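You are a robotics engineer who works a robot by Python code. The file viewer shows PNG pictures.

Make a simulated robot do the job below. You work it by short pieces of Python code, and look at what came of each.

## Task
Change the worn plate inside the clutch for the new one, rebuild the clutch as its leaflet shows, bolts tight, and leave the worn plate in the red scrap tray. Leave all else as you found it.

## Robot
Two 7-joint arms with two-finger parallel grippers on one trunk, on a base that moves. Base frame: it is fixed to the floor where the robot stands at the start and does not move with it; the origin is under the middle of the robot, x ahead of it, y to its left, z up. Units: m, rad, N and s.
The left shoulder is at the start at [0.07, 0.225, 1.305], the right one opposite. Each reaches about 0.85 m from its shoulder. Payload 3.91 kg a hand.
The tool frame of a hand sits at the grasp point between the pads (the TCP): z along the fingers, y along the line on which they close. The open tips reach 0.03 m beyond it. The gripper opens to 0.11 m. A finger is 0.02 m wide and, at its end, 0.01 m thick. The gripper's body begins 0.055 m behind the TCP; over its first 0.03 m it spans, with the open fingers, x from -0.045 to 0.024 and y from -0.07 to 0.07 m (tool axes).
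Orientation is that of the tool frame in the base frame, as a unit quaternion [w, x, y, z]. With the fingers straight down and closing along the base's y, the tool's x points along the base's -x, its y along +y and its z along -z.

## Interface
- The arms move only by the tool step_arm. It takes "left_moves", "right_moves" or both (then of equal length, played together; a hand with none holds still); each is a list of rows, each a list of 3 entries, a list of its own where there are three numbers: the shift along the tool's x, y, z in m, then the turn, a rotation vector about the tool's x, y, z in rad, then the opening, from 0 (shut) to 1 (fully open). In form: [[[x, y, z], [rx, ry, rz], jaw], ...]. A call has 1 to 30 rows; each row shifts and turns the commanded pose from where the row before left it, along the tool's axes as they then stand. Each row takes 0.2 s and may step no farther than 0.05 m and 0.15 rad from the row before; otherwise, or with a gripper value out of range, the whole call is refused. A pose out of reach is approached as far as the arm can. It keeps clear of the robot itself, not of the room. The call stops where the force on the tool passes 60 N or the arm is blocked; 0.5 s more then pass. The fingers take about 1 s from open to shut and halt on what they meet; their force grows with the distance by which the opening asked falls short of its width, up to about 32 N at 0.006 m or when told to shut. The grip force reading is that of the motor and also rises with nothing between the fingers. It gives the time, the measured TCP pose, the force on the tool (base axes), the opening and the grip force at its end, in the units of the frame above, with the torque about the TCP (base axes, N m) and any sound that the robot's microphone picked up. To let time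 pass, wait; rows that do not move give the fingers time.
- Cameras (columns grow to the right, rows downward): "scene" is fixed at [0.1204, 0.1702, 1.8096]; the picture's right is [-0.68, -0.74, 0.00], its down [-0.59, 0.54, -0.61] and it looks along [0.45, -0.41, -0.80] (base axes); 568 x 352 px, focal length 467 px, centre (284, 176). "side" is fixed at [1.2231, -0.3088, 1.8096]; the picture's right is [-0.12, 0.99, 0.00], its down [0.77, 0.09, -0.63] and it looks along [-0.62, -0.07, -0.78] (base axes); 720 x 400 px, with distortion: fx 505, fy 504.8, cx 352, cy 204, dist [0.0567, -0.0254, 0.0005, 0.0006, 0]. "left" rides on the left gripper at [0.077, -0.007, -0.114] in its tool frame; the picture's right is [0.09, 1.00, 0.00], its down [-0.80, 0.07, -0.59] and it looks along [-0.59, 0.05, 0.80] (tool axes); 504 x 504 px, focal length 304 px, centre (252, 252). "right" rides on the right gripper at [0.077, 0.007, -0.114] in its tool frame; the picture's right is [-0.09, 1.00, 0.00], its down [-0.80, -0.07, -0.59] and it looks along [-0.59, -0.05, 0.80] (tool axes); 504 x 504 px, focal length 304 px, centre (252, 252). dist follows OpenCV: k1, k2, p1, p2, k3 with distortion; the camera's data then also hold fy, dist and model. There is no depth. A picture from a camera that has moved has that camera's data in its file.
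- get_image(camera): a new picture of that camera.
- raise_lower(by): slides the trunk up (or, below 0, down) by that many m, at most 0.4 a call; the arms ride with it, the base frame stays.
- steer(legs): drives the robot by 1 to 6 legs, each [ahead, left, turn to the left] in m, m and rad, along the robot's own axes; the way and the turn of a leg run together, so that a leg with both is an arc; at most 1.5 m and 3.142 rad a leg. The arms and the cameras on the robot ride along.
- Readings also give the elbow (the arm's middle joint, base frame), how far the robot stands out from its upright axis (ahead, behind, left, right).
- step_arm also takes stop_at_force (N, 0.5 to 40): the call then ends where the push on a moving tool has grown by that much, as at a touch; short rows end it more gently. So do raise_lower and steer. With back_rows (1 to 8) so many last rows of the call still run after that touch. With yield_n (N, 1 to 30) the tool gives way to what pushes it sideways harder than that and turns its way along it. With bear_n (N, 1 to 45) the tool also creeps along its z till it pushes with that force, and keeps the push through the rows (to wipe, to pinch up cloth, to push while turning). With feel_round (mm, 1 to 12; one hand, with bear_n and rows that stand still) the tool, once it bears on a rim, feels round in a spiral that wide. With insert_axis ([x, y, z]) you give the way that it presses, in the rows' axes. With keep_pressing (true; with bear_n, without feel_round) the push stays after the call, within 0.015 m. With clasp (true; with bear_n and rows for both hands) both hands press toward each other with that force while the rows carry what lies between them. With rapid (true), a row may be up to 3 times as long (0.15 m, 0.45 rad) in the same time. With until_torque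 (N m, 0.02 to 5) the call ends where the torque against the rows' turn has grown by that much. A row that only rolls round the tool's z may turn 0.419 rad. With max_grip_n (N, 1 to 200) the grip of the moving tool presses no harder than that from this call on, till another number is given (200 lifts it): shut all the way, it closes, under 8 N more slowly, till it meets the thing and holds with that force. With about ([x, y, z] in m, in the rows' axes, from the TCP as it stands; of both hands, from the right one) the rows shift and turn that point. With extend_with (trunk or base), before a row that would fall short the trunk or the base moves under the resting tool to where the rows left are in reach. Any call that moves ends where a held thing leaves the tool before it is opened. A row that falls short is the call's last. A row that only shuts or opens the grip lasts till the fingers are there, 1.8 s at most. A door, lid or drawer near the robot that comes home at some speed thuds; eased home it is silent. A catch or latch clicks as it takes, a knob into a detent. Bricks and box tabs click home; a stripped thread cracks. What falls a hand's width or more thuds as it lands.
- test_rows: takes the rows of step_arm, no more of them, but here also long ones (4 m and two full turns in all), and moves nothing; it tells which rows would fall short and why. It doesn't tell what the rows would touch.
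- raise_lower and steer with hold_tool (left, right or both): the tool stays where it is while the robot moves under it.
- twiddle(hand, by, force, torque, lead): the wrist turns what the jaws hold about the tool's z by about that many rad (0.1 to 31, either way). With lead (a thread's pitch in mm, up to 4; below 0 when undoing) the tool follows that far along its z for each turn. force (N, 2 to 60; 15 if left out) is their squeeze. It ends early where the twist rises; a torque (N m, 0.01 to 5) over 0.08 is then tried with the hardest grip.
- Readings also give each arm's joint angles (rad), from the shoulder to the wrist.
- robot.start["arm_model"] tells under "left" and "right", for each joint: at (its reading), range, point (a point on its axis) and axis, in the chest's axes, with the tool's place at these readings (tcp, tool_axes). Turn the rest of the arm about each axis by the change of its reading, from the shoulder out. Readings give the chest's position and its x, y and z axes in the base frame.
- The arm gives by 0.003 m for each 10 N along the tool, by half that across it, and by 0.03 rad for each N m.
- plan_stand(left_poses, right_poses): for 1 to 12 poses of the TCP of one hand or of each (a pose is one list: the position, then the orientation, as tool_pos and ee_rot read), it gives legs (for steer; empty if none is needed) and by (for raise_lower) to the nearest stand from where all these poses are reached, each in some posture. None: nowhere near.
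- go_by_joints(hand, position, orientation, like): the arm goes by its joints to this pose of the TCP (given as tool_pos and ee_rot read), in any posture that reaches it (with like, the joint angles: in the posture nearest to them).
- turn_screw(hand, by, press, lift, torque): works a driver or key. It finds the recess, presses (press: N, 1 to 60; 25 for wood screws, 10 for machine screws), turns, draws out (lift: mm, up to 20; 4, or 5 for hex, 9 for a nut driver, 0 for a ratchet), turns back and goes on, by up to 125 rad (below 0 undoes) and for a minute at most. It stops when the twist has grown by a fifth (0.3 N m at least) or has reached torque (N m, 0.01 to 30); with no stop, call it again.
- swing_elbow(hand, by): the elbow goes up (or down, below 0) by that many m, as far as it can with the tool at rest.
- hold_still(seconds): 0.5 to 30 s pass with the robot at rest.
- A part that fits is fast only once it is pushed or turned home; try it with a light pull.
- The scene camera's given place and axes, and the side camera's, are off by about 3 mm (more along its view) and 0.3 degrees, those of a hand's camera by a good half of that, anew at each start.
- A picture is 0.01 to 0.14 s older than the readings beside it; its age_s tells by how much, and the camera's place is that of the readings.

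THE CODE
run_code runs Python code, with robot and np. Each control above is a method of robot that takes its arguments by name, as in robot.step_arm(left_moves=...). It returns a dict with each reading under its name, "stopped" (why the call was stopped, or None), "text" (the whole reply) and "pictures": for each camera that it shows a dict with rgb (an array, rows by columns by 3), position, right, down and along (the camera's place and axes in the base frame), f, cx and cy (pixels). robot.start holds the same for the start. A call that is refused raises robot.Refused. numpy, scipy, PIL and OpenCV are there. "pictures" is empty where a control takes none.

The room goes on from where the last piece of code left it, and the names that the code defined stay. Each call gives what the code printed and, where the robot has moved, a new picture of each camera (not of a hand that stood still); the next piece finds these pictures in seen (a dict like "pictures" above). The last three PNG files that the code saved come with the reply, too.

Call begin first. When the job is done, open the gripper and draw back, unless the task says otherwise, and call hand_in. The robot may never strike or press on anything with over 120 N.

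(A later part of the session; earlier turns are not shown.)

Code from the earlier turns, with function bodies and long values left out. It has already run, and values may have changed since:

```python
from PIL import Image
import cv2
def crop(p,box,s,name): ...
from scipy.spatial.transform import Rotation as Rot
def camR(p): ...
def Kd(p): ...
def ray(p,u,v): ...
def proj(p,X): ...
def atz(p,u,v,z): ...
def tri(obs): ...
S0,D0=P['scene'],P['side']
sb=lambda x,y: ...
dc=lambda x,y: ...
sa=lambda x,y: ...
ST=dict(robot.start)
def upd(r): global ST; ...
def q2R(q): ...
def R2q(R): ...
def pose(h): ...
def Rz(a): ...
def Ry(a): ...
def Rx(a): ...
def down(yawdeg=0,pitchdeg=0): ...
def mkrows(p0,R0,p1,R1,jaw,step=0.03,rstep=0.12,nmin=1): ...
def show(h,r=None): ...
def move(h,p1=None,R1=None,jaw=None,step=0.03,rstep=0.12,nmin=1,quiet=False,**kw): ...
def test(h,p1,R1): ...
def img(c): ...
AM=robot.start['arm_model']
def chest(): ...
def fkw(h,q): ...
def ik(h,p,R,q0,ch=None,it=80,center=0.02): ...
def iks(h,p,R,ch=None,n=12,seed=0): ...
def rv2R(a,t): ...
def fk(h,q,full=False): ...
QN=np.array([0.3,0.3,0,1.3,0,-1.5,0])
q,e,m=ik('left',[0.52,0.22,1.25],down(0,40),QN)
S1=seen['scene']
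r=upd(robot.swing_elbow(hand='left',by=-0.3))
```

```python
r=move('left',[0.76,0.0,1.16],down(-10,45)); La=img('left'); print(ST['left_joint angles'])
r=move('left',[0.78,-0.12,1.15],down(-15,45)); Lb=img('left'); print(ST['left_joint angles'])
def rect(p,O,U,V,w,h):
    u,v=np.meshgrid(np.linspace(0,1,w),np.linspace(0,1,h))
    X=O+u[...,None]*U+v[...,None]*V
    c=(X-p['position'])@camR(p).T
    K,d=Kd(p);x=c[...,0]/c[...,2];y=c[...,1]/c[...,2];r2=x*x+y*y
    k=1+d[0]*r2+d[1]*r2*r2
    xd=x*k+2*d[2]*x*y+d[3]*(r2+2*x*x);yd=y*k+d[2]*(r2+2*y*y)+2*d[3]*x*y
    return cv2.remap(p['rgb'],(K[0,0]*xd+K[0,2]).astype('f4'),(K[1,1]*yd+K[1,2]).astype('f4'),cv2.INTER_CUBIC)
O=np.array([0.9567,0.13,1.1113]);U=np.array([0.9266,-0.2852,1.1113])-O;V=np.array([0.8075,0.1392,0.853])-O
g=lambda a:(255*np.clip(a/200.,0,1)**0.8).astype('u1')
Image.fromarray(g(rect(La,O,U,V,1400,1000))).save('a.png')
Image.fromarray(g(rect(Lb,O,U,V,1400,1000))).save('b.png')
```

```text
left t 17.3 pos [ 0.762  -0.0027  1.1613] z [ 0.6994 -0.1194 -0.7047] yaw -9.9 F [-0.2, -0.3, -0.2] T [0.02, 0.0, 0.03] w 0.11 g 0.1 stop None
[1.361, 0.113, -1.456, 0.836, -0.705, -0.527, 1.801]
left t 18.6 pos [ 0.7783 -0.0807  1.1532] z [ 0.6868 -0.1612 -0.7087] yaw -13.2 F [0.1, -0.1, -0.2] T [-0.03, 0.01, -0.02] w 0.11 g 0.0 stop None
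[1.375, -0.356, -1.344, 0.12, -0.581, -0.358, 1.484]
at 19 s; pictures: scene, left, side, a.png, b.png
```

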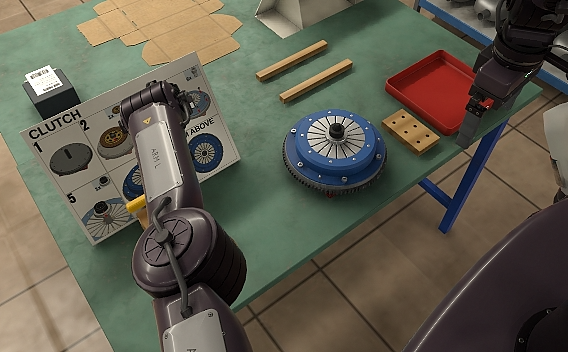

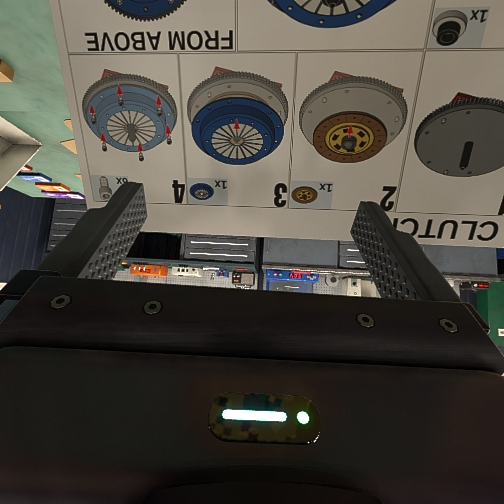

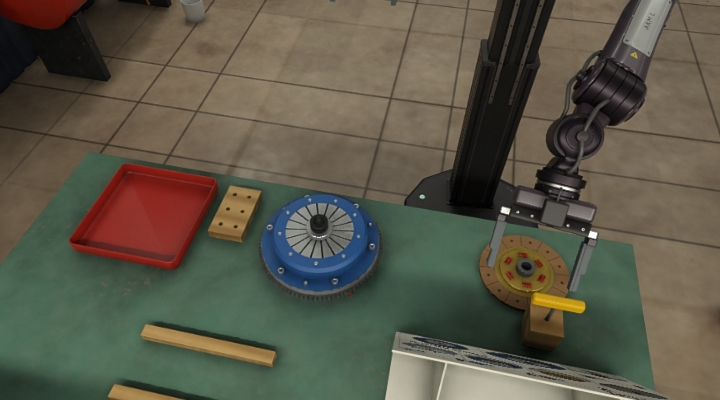

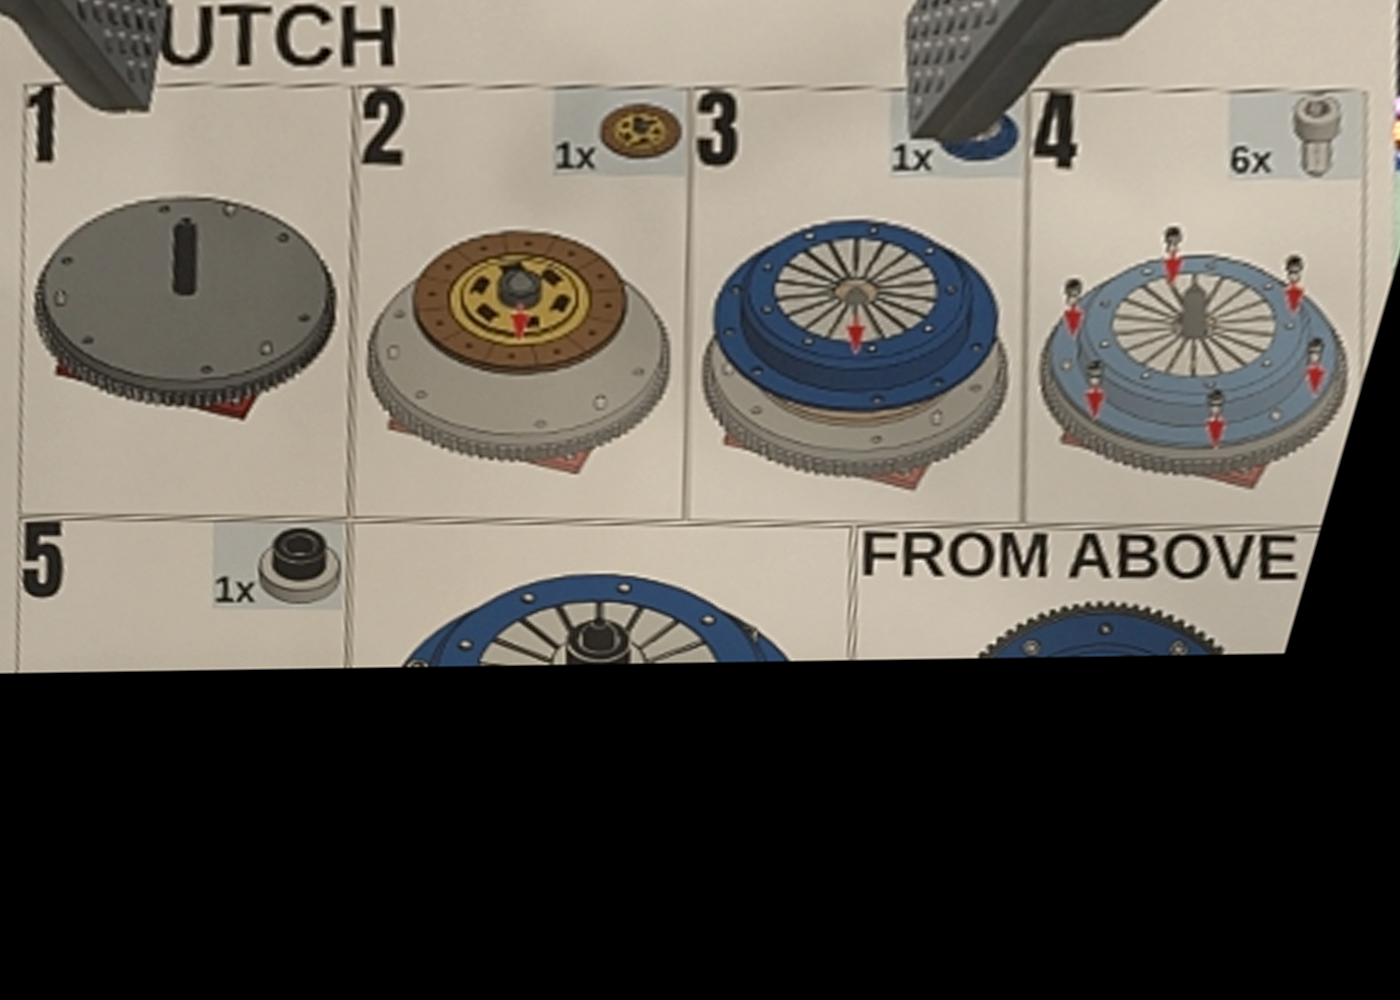

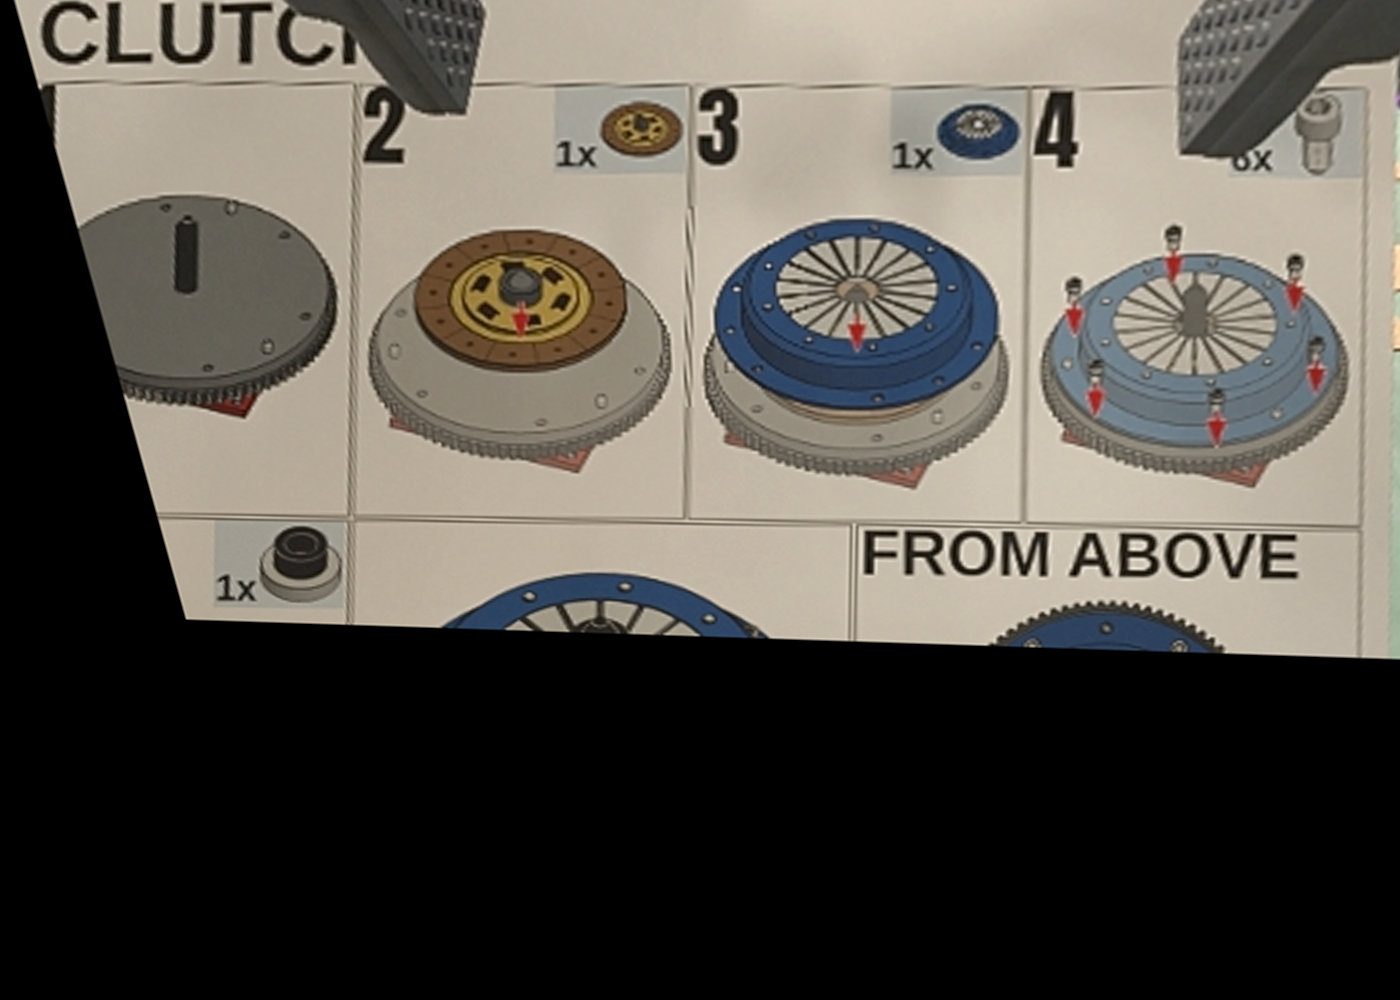

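```python
r=move('left',[0.70,0.0,1.12],down(-4,10)); K1=img('left'); print(ST['left_joint angles'])
r=move('left',[0.61,0.0,1.02],down(-4,0)); K2=img('left'); print(ST['left_joint angles'])
crop(K1,(100,0,400,300),3.5,'a.png');crop(K2,(70,0,430,300),3.5,'b.png')
```

```text
left t 20.8 pos [0.696  0.0016 1.121 ] z [ 0.179  -0.0123 -0.9838] yaw -4.0 F [-0.6, 0.1, -0.5] T [0.0, 0.0, -0.04] w 0.11 g 0.1 stop None
[1.379, -0.26, -0.457, 0.054, -0.831, -1.093, 1.114]
left t 22.8 pos [ 0.6091 -0.001   1.0192] z [-0.0062 -0.0058 -1.    ] yaw -4.0 F [-0.2, 0.9, -0.2] T [-0.01, -0.01, 0.0] w 0.11 g 0.0 stop None
[1.033, -0.188, -0.447, 0.38, -1.056, -1.232, 1.354]
at 23 s; pictures: scene, left, side, a.png, b.png
```

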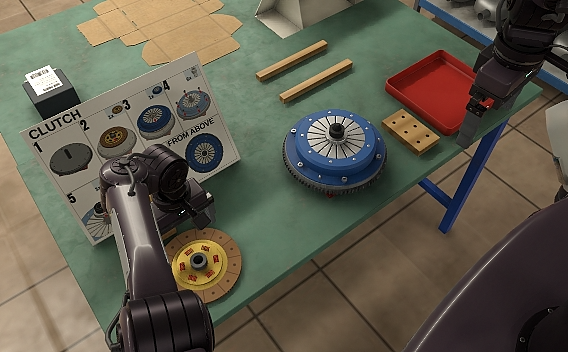

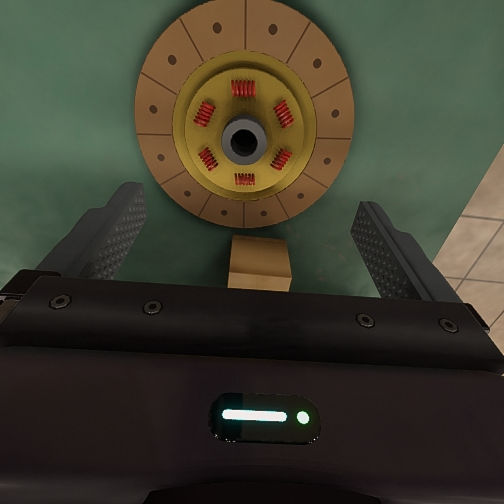

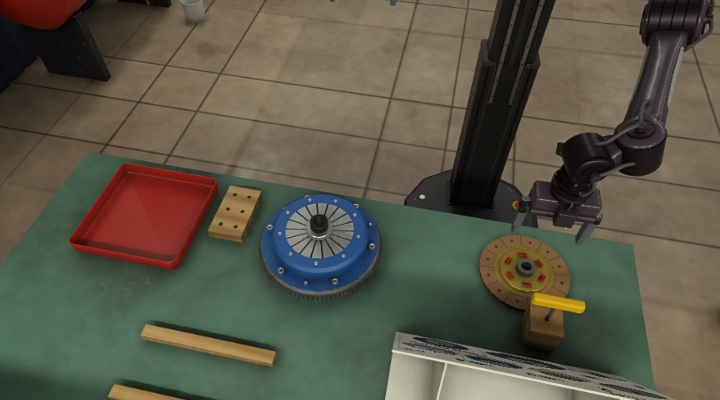

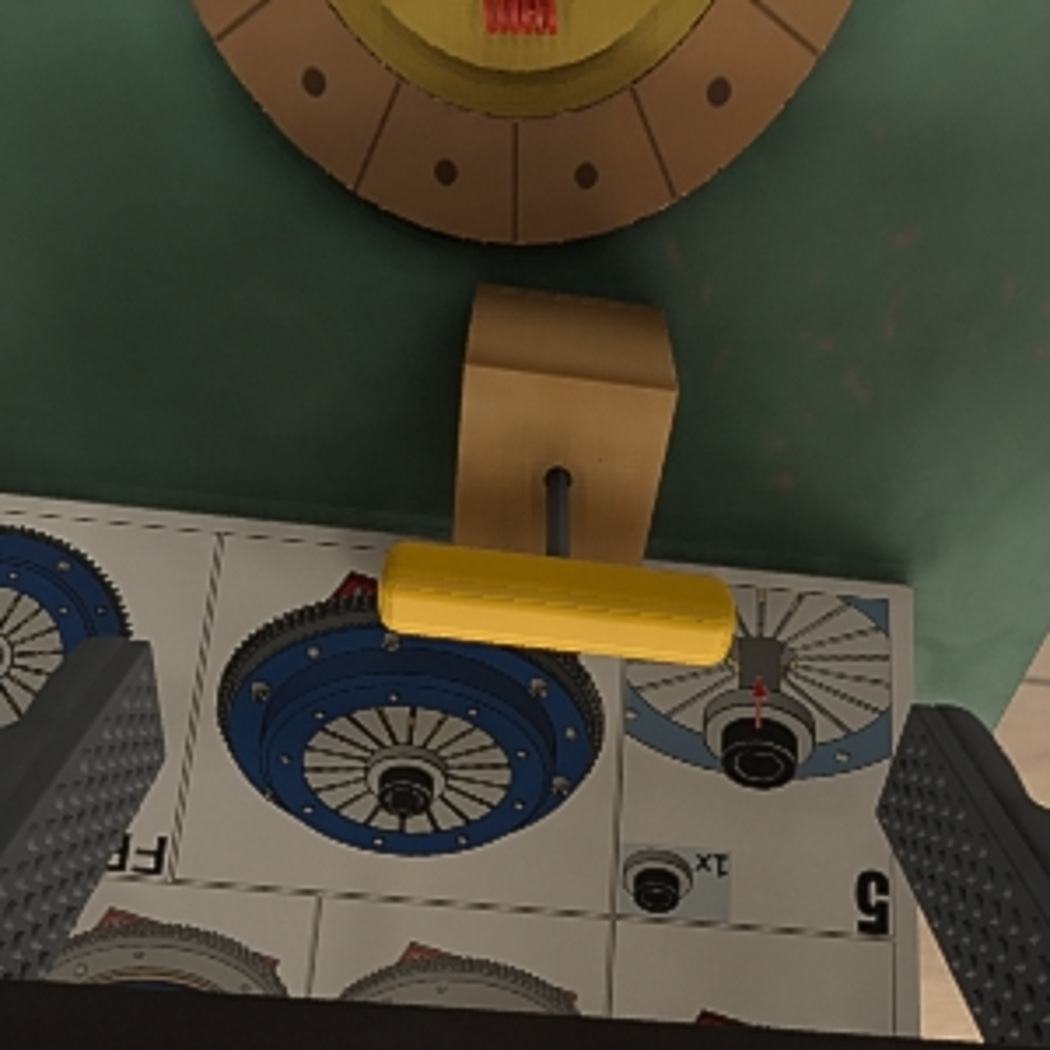

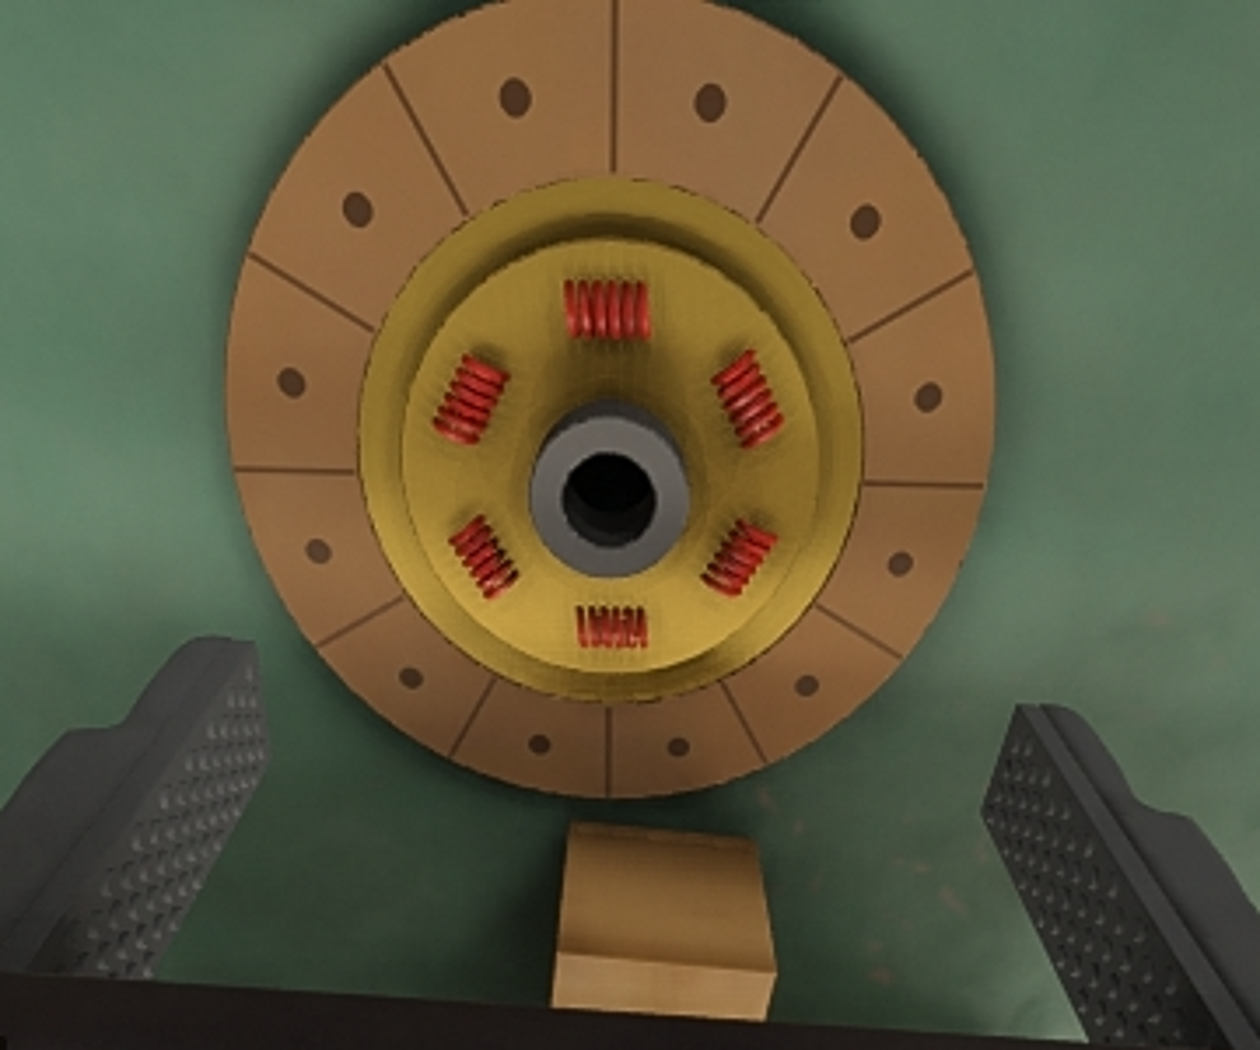

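```python
k1=lambda x,y:(K1,100+x/3.5,y/3.5); k2=lambda x,y:(K2,70+x/3.5,y/3.5); s1=lambda x,y:(S1,x/4,40+y/4)
print('hub',tri([k2(609,500),s1(793,880),dc(1038,318)]))
print('rivet',tri([k1(445,172),k2(539,745)]),tri([k1(586,176),k2(679,747)]))
print('hole',tri([k1(558,480),s1(613,703),dc(1102,478)]))
print('block corner',tri([k1(466,363),k2(557,951)]),tri([k1(677,391),k2(776,973)]),tri([k1(480,285),k2(572,822)]))
print('handle',tri([k1(558,603),s1(587,632),dc(1135,430)]))
print('floor things',atz(D0,105,78,0),atz(D0,195,20,0),atz(S1,445,230,0))
print('bench corners',atz(D0,90,153,0.85),atz(D0,633,243,0.85),atz(S1,542,90,0.85))
r=move('left',[0.55,0.1,1.1],down(-4,0)); print(ST['left_joint angles'],ST['left_elbow'])
r=move('left',[0.45,0.25,1.1],down(-4,0)); print(ST['left_joint angles'],ST['left_elbow'])
```

```text
hub (array([ 0.6035, -0.009 ,  0.8779]), [0.0042, 0.0051, 0.0012])
rivet (array([ 0.6821, -0.0271,  0.8617]), [0.0, 0.0]) (array([0.6824, 0.0135, 0.861 ]), [0.0, 0.0])
hole (array([0.7437, 0.0066, 0.9148]), [0.0036, 0.0047, 0.0017])
block corner (array([ 0.7142, -0.0191,  0.916 ]), [0.0003, 0.0003]) (array([0.7199, 0.0397, 0.917 ]), [0.0001, 0.0001]) (array([ 0.7144, -0.0183,  0.8526]), [0.0002, 0.0002])
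handle (array([0.7446, 0.0057, 0.9819]), [0.003, 0.0051, 0.0023])
floor things [-0.9665 -1.9788  0.    ] [-1.6079 -1.6614  0.    ] [ 0.4245 -1.0865  0.    ]
bench corners [ 0.3673 -1.1022  0.85  ] [0.4932 0.2442 0.85  ] [ 0.3742 -1.1141  0.85  ]
left t 24.0 pos [0.5783 0.0521 1.0642] z [ 0.0041  0.0019 -1.    ] yaw -4.1 F [-0.6, 0.1, 0.2] T [-0.01, 0.0, 0.03] w 0.11 g 0.1 stop None
[0.775, -0.276, 0.182, 0.845, -1.487, -1.895, 1.473] [0.2877, 0.1468, 1.2401]
left t 24.4 pos [0.5785 0.0523 1.0642] z [ 0.0021  0.0039 -1.    ] yaw -4.0 F [-0.4, 0.0, -0.2] T [-0.02, -0.01, 0.0] w 0.11 g 0.0 stop None
[0.775, -0.278, 0.182, 0.845, -1.487, -1.897, 1.473] [0.288, 0.1472, 1.2408]
at 24 s; pictures: scene, left, side
```

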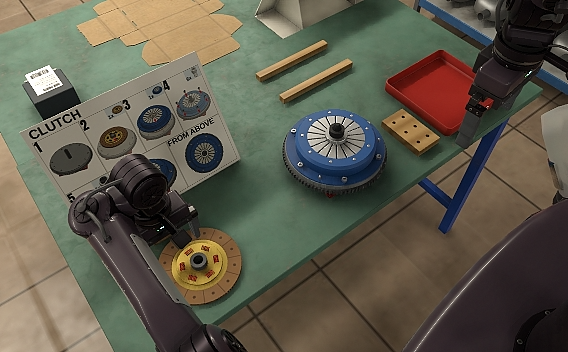

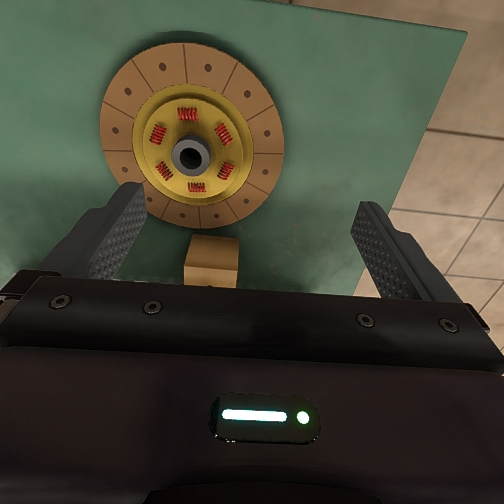

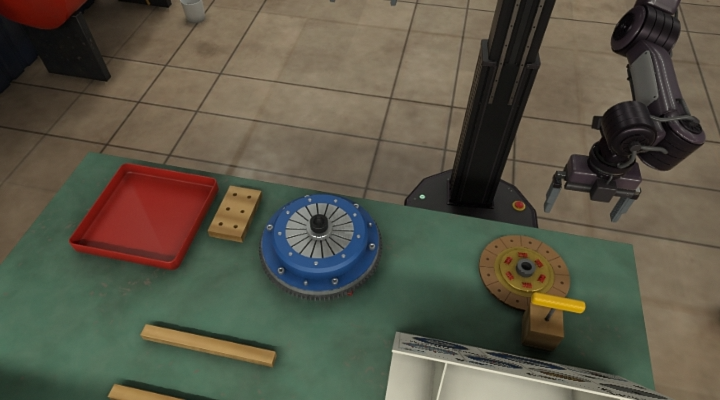

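```python
def J(h): print(h,'q',ST[h+'_joint angles'],'elbow',ST[h+'_elbow'])
r=upd(robot.swing_elbow(hand='left',by=0.2));print(r['stopped']);J('left');show('left')
test('left',[0.5,0.2,1.1],down(-4,0))
```

```text
None
left q [0.777, -0.278, 0.182, 0.843, -1.487, -1.897, 1.473] elbow [0.288, 0.1472, 1.2408]
left t 24.8 pos [0.5785 0.0523 1.0639] z [ 0.0021  0.0019 -1.    ] yaw -4.0 F [-0.1, -0.1, 0.2] T [0.02, 0.01, -0.01] w 0.11 g 0.0 stop None
left hand would fall short: row 1, 2, 3, 4 (row 1: the arm would meet the robot's body; short by 0.043 m and 0.0 rad; another posture of the arm reaches the last pose; with extend_with the robot looks for a place from which the rows are in reach)
at 25 s; pictures: scene, side
```

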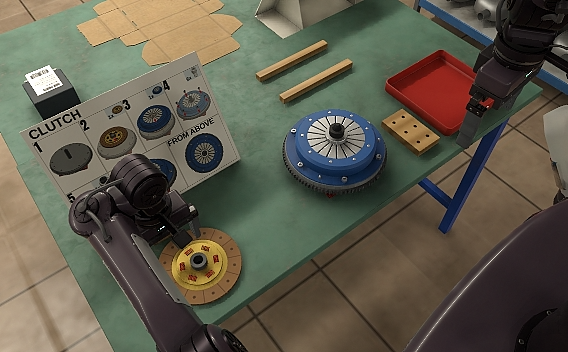

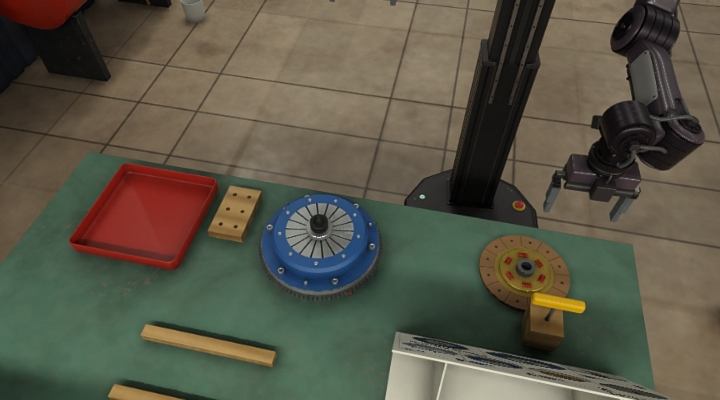

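```python
from scipy.optimize import least_squares
QE=np.array([1.6,0.6,-1.7,1.5,-1.0,-0.1,0.0])
def ik2(h,p,R,ch=None,q0=None,qref=QE):
    c,C=ch if ch is not None else chest()
    pl=C.T@(np.array(p)-c);Rl=C.T@R;rg=np.array(AM[h]['range']);mid=rg.mean(1);hw=(rg[:,1]-rg[:,0])/2
    def f(q):
        P,Rt=fk(h,q)
        return np.r_[300*(P-pl),100*Rot.from_matrix(Rt@Rl.T).as_rotvec(),np.array([.1,.1,.1,0,0,.5,0])*(q-qref),1.0*((q-mid)/hw)**8]
    best=None
    for q7 in ([-2,0,2] if q0 is None else [q0[6]]):
        s=np.array(qref if q0 is None else q0,float);s[6]=q7
        o=least_squares(f,np.clip(s,rg[:,0]+1e-3,rg[:,1]-1e-3),bounds=(rg[:,0],rg[:,1]),max_nfev=60)
        if best is None or o.cost<best.cost: best=o
    q=best.x;P,Rt=fk(h,q)
    return q,round(float(np.linalg.norm(P-pl)),4),round(float(np.minimum(q-rg[:,0],rg[:,1]-q).min()),2)
for H in (1.43,1.33):
  ch=(np.array([0.15,-0.42,H]),np.eye(3))
  for h,p in [('left',[0.5,-0.5,1.05]),('left',[0.5,-0.38,1.05]),('left',[0.71,-0.51,1.05]),('left',[0.6,-0.565,1.05]),('left',[0.745,0.0,0.98]),('right',[0.62,-0.34,0.925]),('right',[0.71,-0.40,0.925]),('right',[0.49,-0.68,0.9])]:
    print(H,h,p,*ik2(h,p,down(-90 if h=='left' else 90),ch))
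```

```text
1.43 left [0.5, -0.5, 1.05] [ 1.5975 -0.0947 -1.9878  1.6162 -1.1521  0.011   1.707 ] 0.0 0.31
1.43 left [0.5, -0.38, 1.05] [ 1.628   0.2935 -2.0407  1.9343 -1.1275 -0.1018  1.6043] 0.0 0.34
1.43 left [0.71, -0.51, 1.05] [ 1.0712 -0.3582 -0.4834  0.3598 -1.15   -1.2831  0.1009] 0.0001 0.04
1.43 left [0.6, -0.565, 1.05] [ 1.4553 -0.3462 -1.8899  0.9051 -1.2852  0.0864  1.2808] 0.0002 0.06
1.43 left [0.745, 0.0, 0.98] [ 1.2949  0.4351 -2.0142  0.3439 -1.1132  0.4129  0.0637] 0.0001 0.31
1.43 right [0.62, -0.34, 0.925] [ 1.1096 -0.2131 -1.7471  0.6943 -1.1749 -0.2274  0.9012] 0.0 0.19
1.43 right [0.71, -0.4, 0.925] [ 0.9159 -0.2153 -0.6763  0.3285 -0.8697 -1.0232 -0.1873] 0.0001 0.19
1.43 right [0.49, -0.68, 0.9] [ 1.028   0.9856 -1.8485  1.7598 -0.8806 -0.4105  0.6681] 0.0 0.59
1.33 left [0.5, -0.5, 1.05] [ 1.9099 -0.071  -1.9269  1.7666 -1.1353  0.2633  1.8338] 0.0 0.33
1.33 left [0.5, -0.38, 1.05] [ 1.9546  0.3111 -2.0072  2.0887 -1.1246  0.1709  1.7348] 0.0 0.34
1.33 left [0.71, -0.51, 1.05] [ 1.7489 -0.3817 -2.2156  0.6882 -1.2119  0.6474  1.1347] 0.0004 0.02
1.33 left [0.6, -0.565, 1.05] [ 1.7868 -0.3204 -1.9455  1.1138 -1.2586  0.3793  1.4546] 0.0001 0.08
1.33 left [0.745, 0.0, 0.98] [ 1.5821  0.6444 -2.0624  0.7705 -1.2287  0.3462  0.184 ] 0.0 0.24
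1.33 right [0.62, -0.34, 0.925] [ 1.4714 -0.1406 -1.9649  1.0972 -1.1857  0.0843  1.2733] 0.0 0.26
1.33 right [0.71, -0.4, 0.925] [ 1.4365 -0.1455 -1.9835  0.7222 -1.2053  0.2021  0.9322] 0.0 0.26
1.33 right [0.49, -0.68, 0.9] [ 1.326   1.1143 -1.9122  2.0327 -1.1017 -0.3347  0.856 ] 0.0 0.36
at 25 s; pictures: none, as the robot has not moved
```

```python
def gbj(h,p,R,q=None):
    if q is None:
        q,e,m=ik2(h,p,R);print('want',q,e,m)
    try:
        r=upd(robot.go_by_joints(hand=h,position=[float(x) for x in p],orientation=R2q(R),like=[float(x) for x in q]))
    except robot.Refused as ex: print('refused',ex);return
    show(h);J(h)
gbj('left',[0.45,0.2,1.15],down(-90))
gbj('right',[0.38,-0.3,1.15],down(90))
```

```text
want [ 1.9532  0.7517 -2.1259  1.9147 -1.2096  0.1649  1.1158] 0.0 0.26
left t 29.9 pos [0.4498 0.2002 1.1503] z [ 0.0014  0.0014 -1.    ] yaw -90.0 F [-0.2, 0.4, 0.5] T [0.0, 0.0, 0.02] w 0.11 g 0.0 stop None
left q [1.96, 0.761, -2.135, 1.929, -1.204, 0.159, 1.119] elbow [0.2901, 0.4202, 1.5116]
want [ 2.0788  1.1942 -2.2396  2.1413 -1.3127  0.0503  0.8923] 0.0 0.15
right t 34.1 pos [ 0.3784 -0.2998  1.1503] z [-0.0014 -0.0014 -1.    ] yaw 89.8 F [0.9, -0.6, 0.1] T [-0.01, -0.02, -0.03] w 0.1101 g 0.1 stop None
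right q [2.019, 1.22, -2.15, 2.159, -1.36, 0.035, 0.899] elbow [0.1827, -0.5024, 1.4783]
at 34 s; pictures: scene, right, left, side
```

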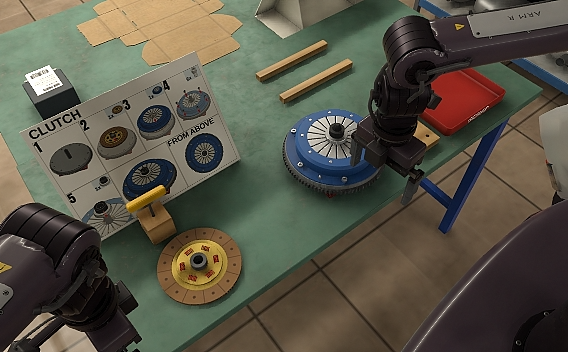

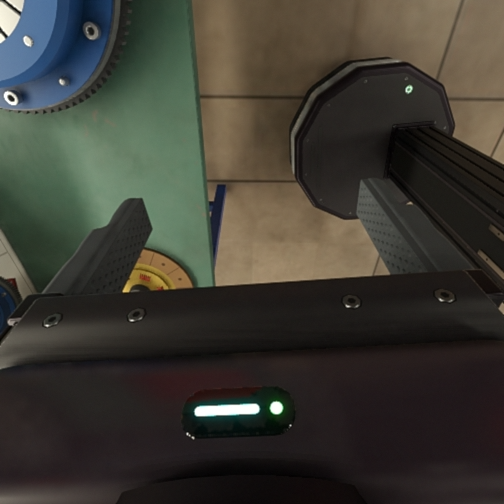

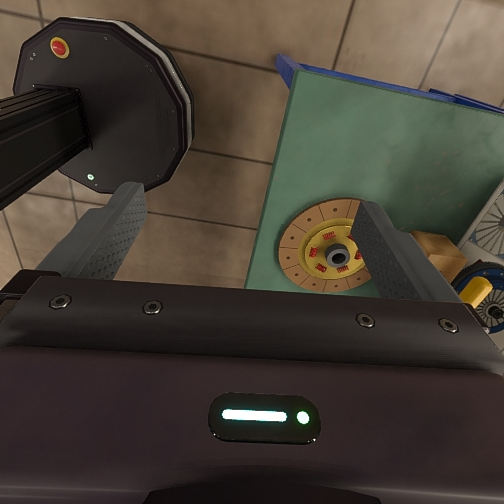

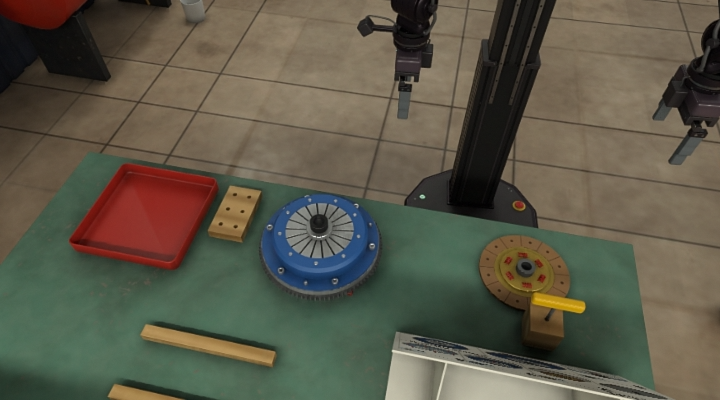

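```python
r=upd(robot.steer(legs=[[0,-0.45,0],[0.17,0,0]]));print(r['stopped'],ST['robot x, y, heading'],ST['chest position']);show('left');show('right')
r=upd(robot.raise_lower(by=-0.04));print(r['stopped'],ST['chest position'])
```

```text
None [0.172, -0.4466, 0.003] [0.1782, -0.4476, 1.4335]
left t 39.0 pos [ 0.6218 -0.2466  1.1484] z [-0.0028  0.0028 -1.    ] yaw -90.0 F [0.5, -0.5, -0.5] T [0.01, 0.03, 0.0] w 0.11 g 0.0 stop None
right t 39.0 pos [ 0.5519 -0.7476  1.1496] z [-0.0057  0.     -1.    ] yaw 89.8 F [0.3, 0.2, -0.2] T [0.0, -0.03, 0.02] w 0.1101 g 0.0 stop None
None [0.1738, -0.4472, 1.3965]
at 40 s; pictures: scene, right, left, side
```

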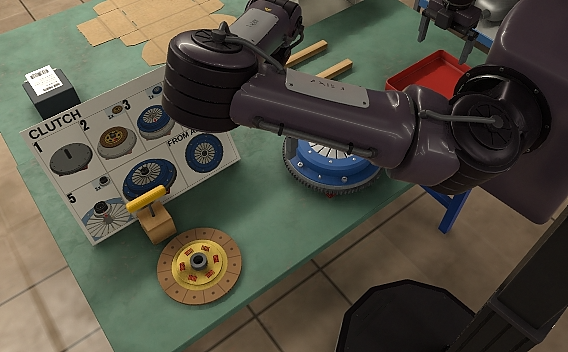

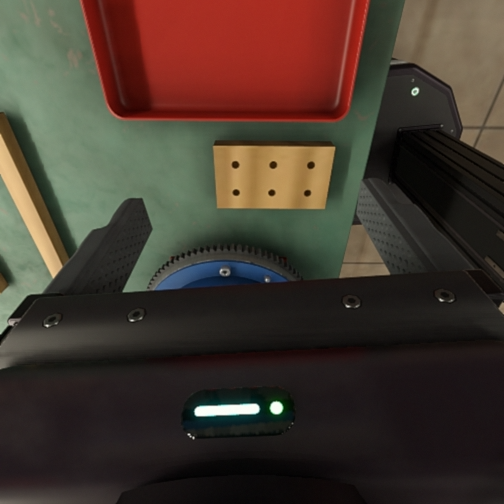

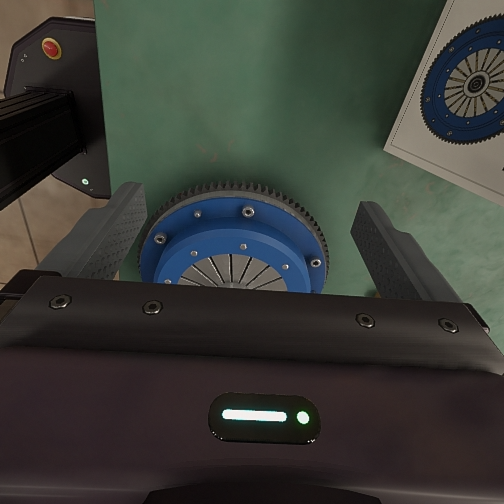

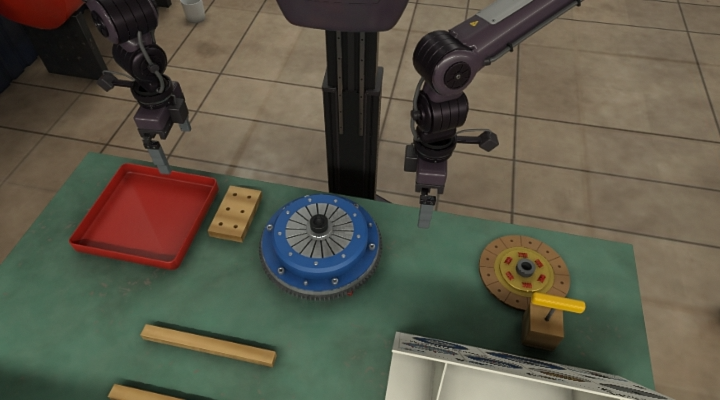

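```python
VIEWS={}
def snap(h,name,wait=0.5):
    if wait: upd(robot.hold_still(seconds=wait))
    p=img(h);P_,R_=pose(h);p['tp']=P_;p['tR']=R_;p['h']=h;VIEWS[name]=p;return p
def go(h,p,R=None,tol=0.004,**kw):
    r=move(h,p,R,quiet=True,**kw)
    P_,R_=pose(h);e=np.linalg.norm(P_-np.array(p));a=0 if R is None else np.linalg.norm(Rot.from_matrix(R_.T@R).as_rotvec())
    if e>tol or a>0.03 or r['stopped']:
        show(h);J(h);raise RuntimeError('short %.4f %.3f %s'%(e,a,r['stopped']))
    return r
go('left',[0.61,-0.42,1.10],down(-90),tol=0.01);snap('left','L1');J('left')
go('left',[0.57,-0.45,1.10],down(-30),tol=0.01);snap('left','L2');J('left')
go('left',[0.63,-0.43,1.10],down(-150),tol=0.01);snap('left','L3');J('left')
for n,f in zip(['L1','L2','L3'],'abc'): crop(VIEWS[n],(70,0,430,300),3.5,f+'.png')
```

```text
left q [1.845, 0.265, -1.984, 1.763, -1.189, 0.192, 1.478] elbow [0.5256, -0.1626, 1.4648]
left q [1.805, 0.204, -1.906, 1.826, -1.241, 0.15, 2.653] elbow [0.5307, -0.1809, 1.4569]
left q [2.046, 0.112, -2.255, 1.719, -0.881, 0.377, 0.536] elbow [0.5116, -0.2034, 1.5214]
at 50 s; pictures: scene, left, side, a.png, b.png, c.png
```

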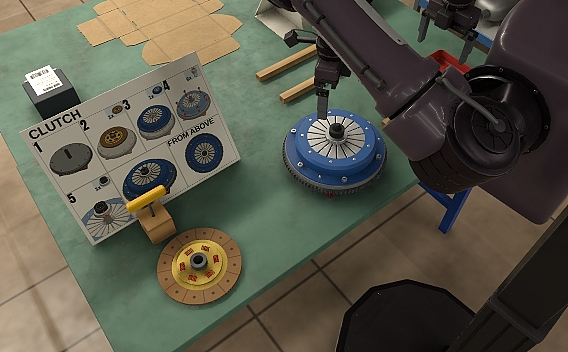

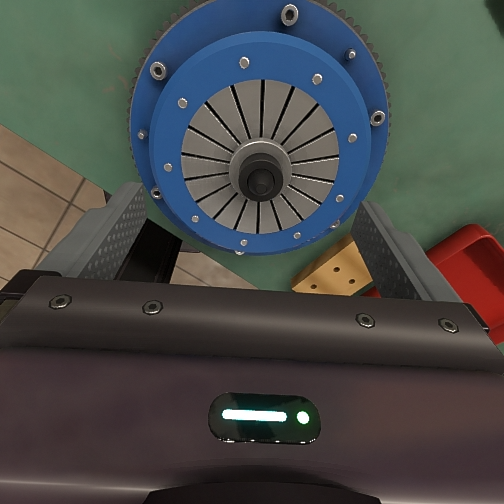

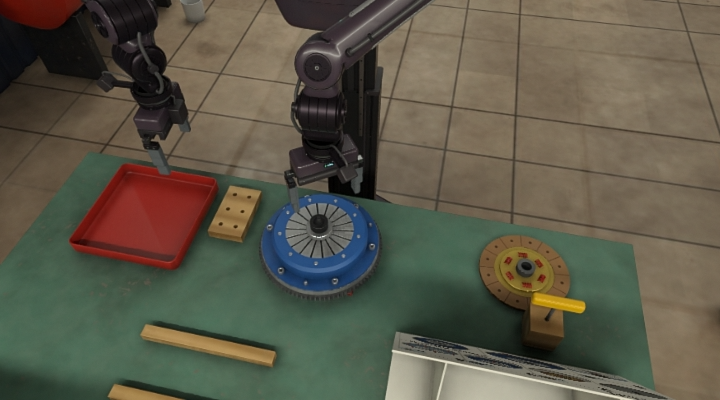

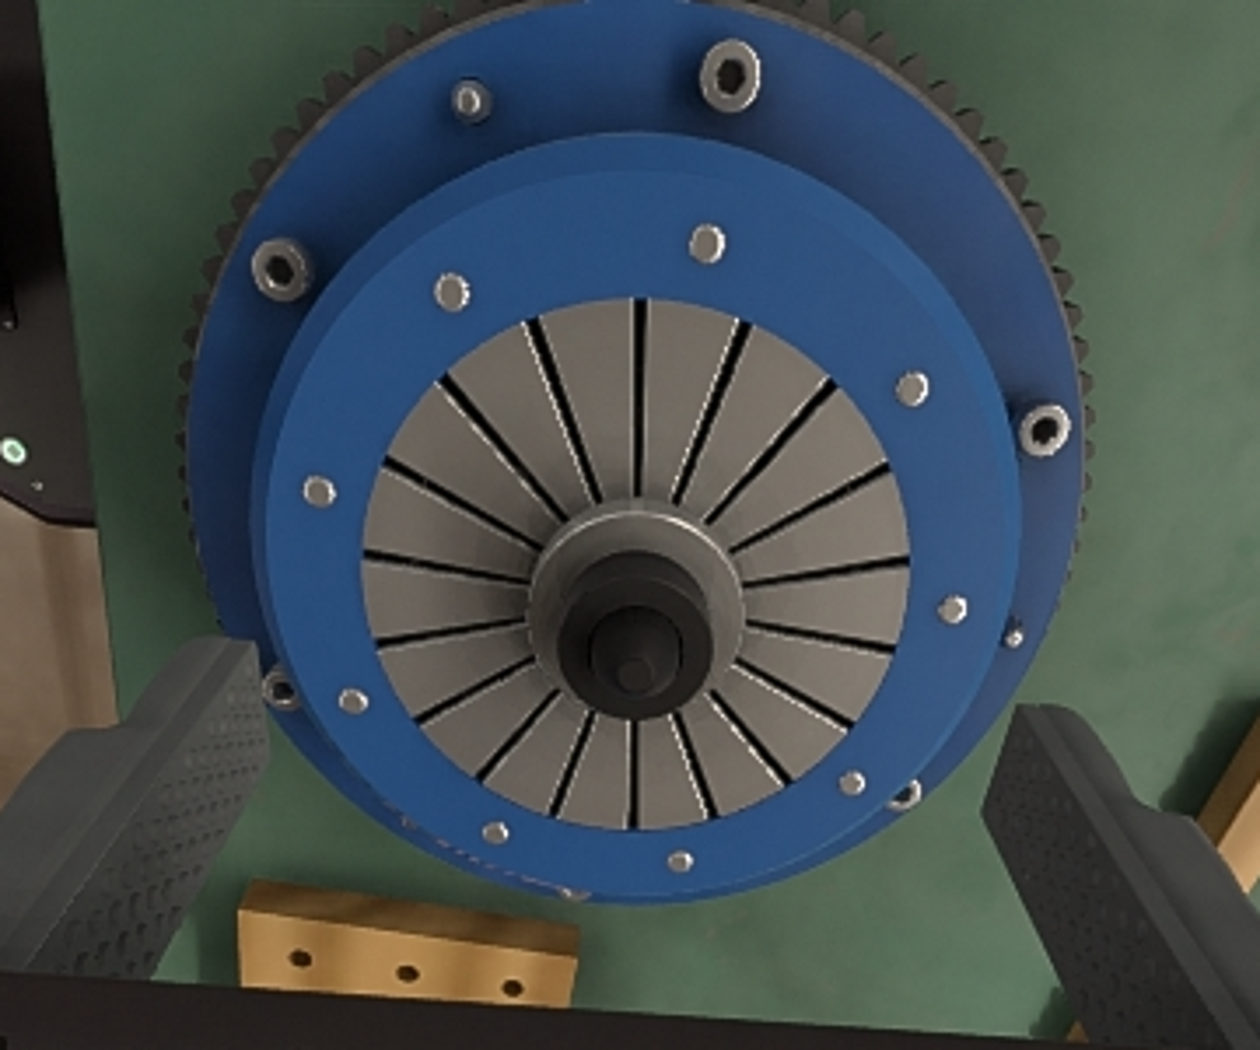

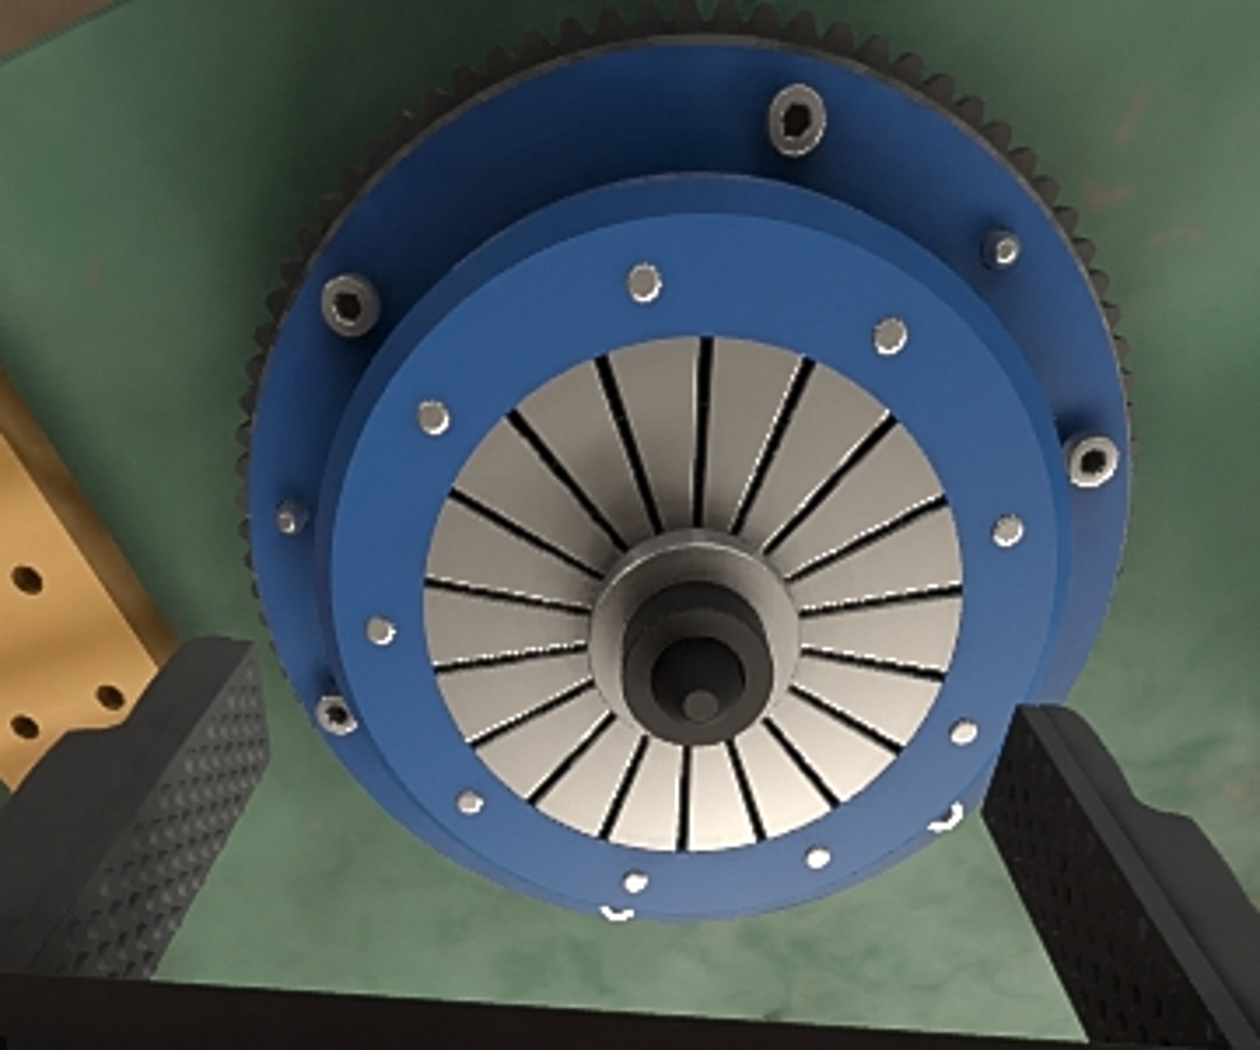

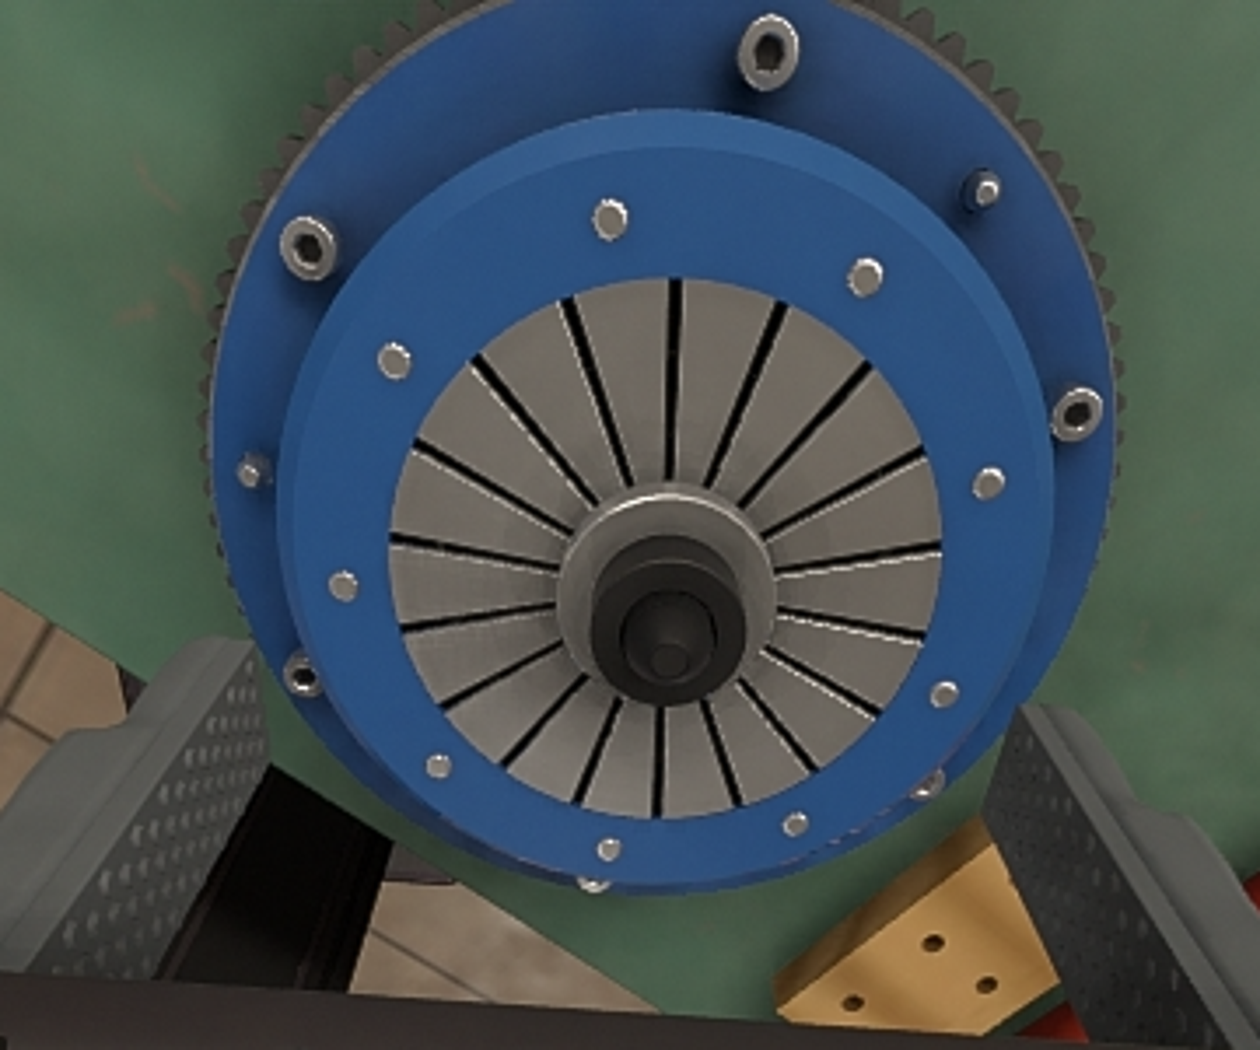

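```python
go('left',[0.62,-0.47,1.06],down(-200),tol=0.01);snap('left','L4');J('left')
go('left',[0.65,-0.40,1.06],down(-120),tol=0.01);snap('left','L5');J('left')
go('left',[0.60,-0.42,1.05],down(-60),tol=0.01);snap('left','L6');J('left')
go('left',[0.60,-0.33,1.05],Rx(np.radians(-25))@down(-90),tol=0.01);snap('left','L7');J('left')
go('left',[0.58,-0.15,1.12],down(-90),tol=0.01)
go('right',[0.61,-0.48,1.10],down(90),tol=0.01);snap('right','R1');J('right')
go('right',[0.57,-0.45,1.08],down(30),tol=0.01);snap('right','R2');J('right')
go('right',[0.63,-0.47,1.08],down(150),tol=0.01);snap('right','R3');J('right')
go('right',[0.62,-0.43,1.06],down(200),tol=0.01);snap('right','R4');J('right')
go('right',[0.65,-0.50,1.06],down(120),tol=0.01);snap('right','R5');J('right')
go('right',[0.60,-0.49,1.05],down(60),tol=0.01);snap('right','R6');J('right')
go('right',[0.60,-0.57,1.05],Rx(np.radians(25))@down(90),tol=0.01);snap('right','R7');J('right')
for n,f in zip(['L7','R1','R7'],'abc'): crop(VIEWS[n],(70,0,430,300),3,f+'.png')
```

```text
left q [1.95, -0.024, -2.26, 1.62, -0.853, 0.344, -0.283] elbow [0.521, -0.2442, 1.4951]
left q [1.787, 0.25, -2.094, 1.604, -1.093, 0.194, 0.826] elbow [0.5348, -0.1646, 1.4485]
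left q [1.644, 0.276, -1.925, 1.714, -1.236, 0.016, 1.948] elbow [0.5319, -0.1559, 1.4097]
left q [1.635, 0.894, -2.03, 1.946, -0.796, 0.117, 1.023] elbow [0.4397, 0.0017, 1.4039]
right q [1.826, 0.291, -1.972, 1.768, -1.206, 0.173, 1.463] elbow [0.5261, -0.7379, 1.4591]
right q [1.719, 0.23, -1.892, 1.817, -1.262, 0.066, 2.62] elbow [0.5365, -0.7224, 1.4332]
right q [1.965, 0.145, -2.225, 1.703, -0.93, 0.307, 0.489] elbow [0.5219, -0.6993, 1.4973]
right q [1.946, -0.003, -2.257, 1.639, -0.86, 0.33, -0.29] elbow [0.5251, -0.657, 1.4943]
right q [1.794, 0.271, -2.1, 1.625, -1.091, 0.187, 0.82] elbow [0.5277, -0.7356, 1.4491]
right q [1.674, 0.333, -1.943, 1.766, -1.22, 0.024, 1.946] elbow [0.5307, -0.7516, 1.4146]
right q [1.662, 0.913, -2.037, 1.96, -0.808, 0.133, 1.025] elbow [0.4379, -0.8968, 1.4062]
at 85 s; pictures: scene, right, left, side, a.png, b.png, c.png
```

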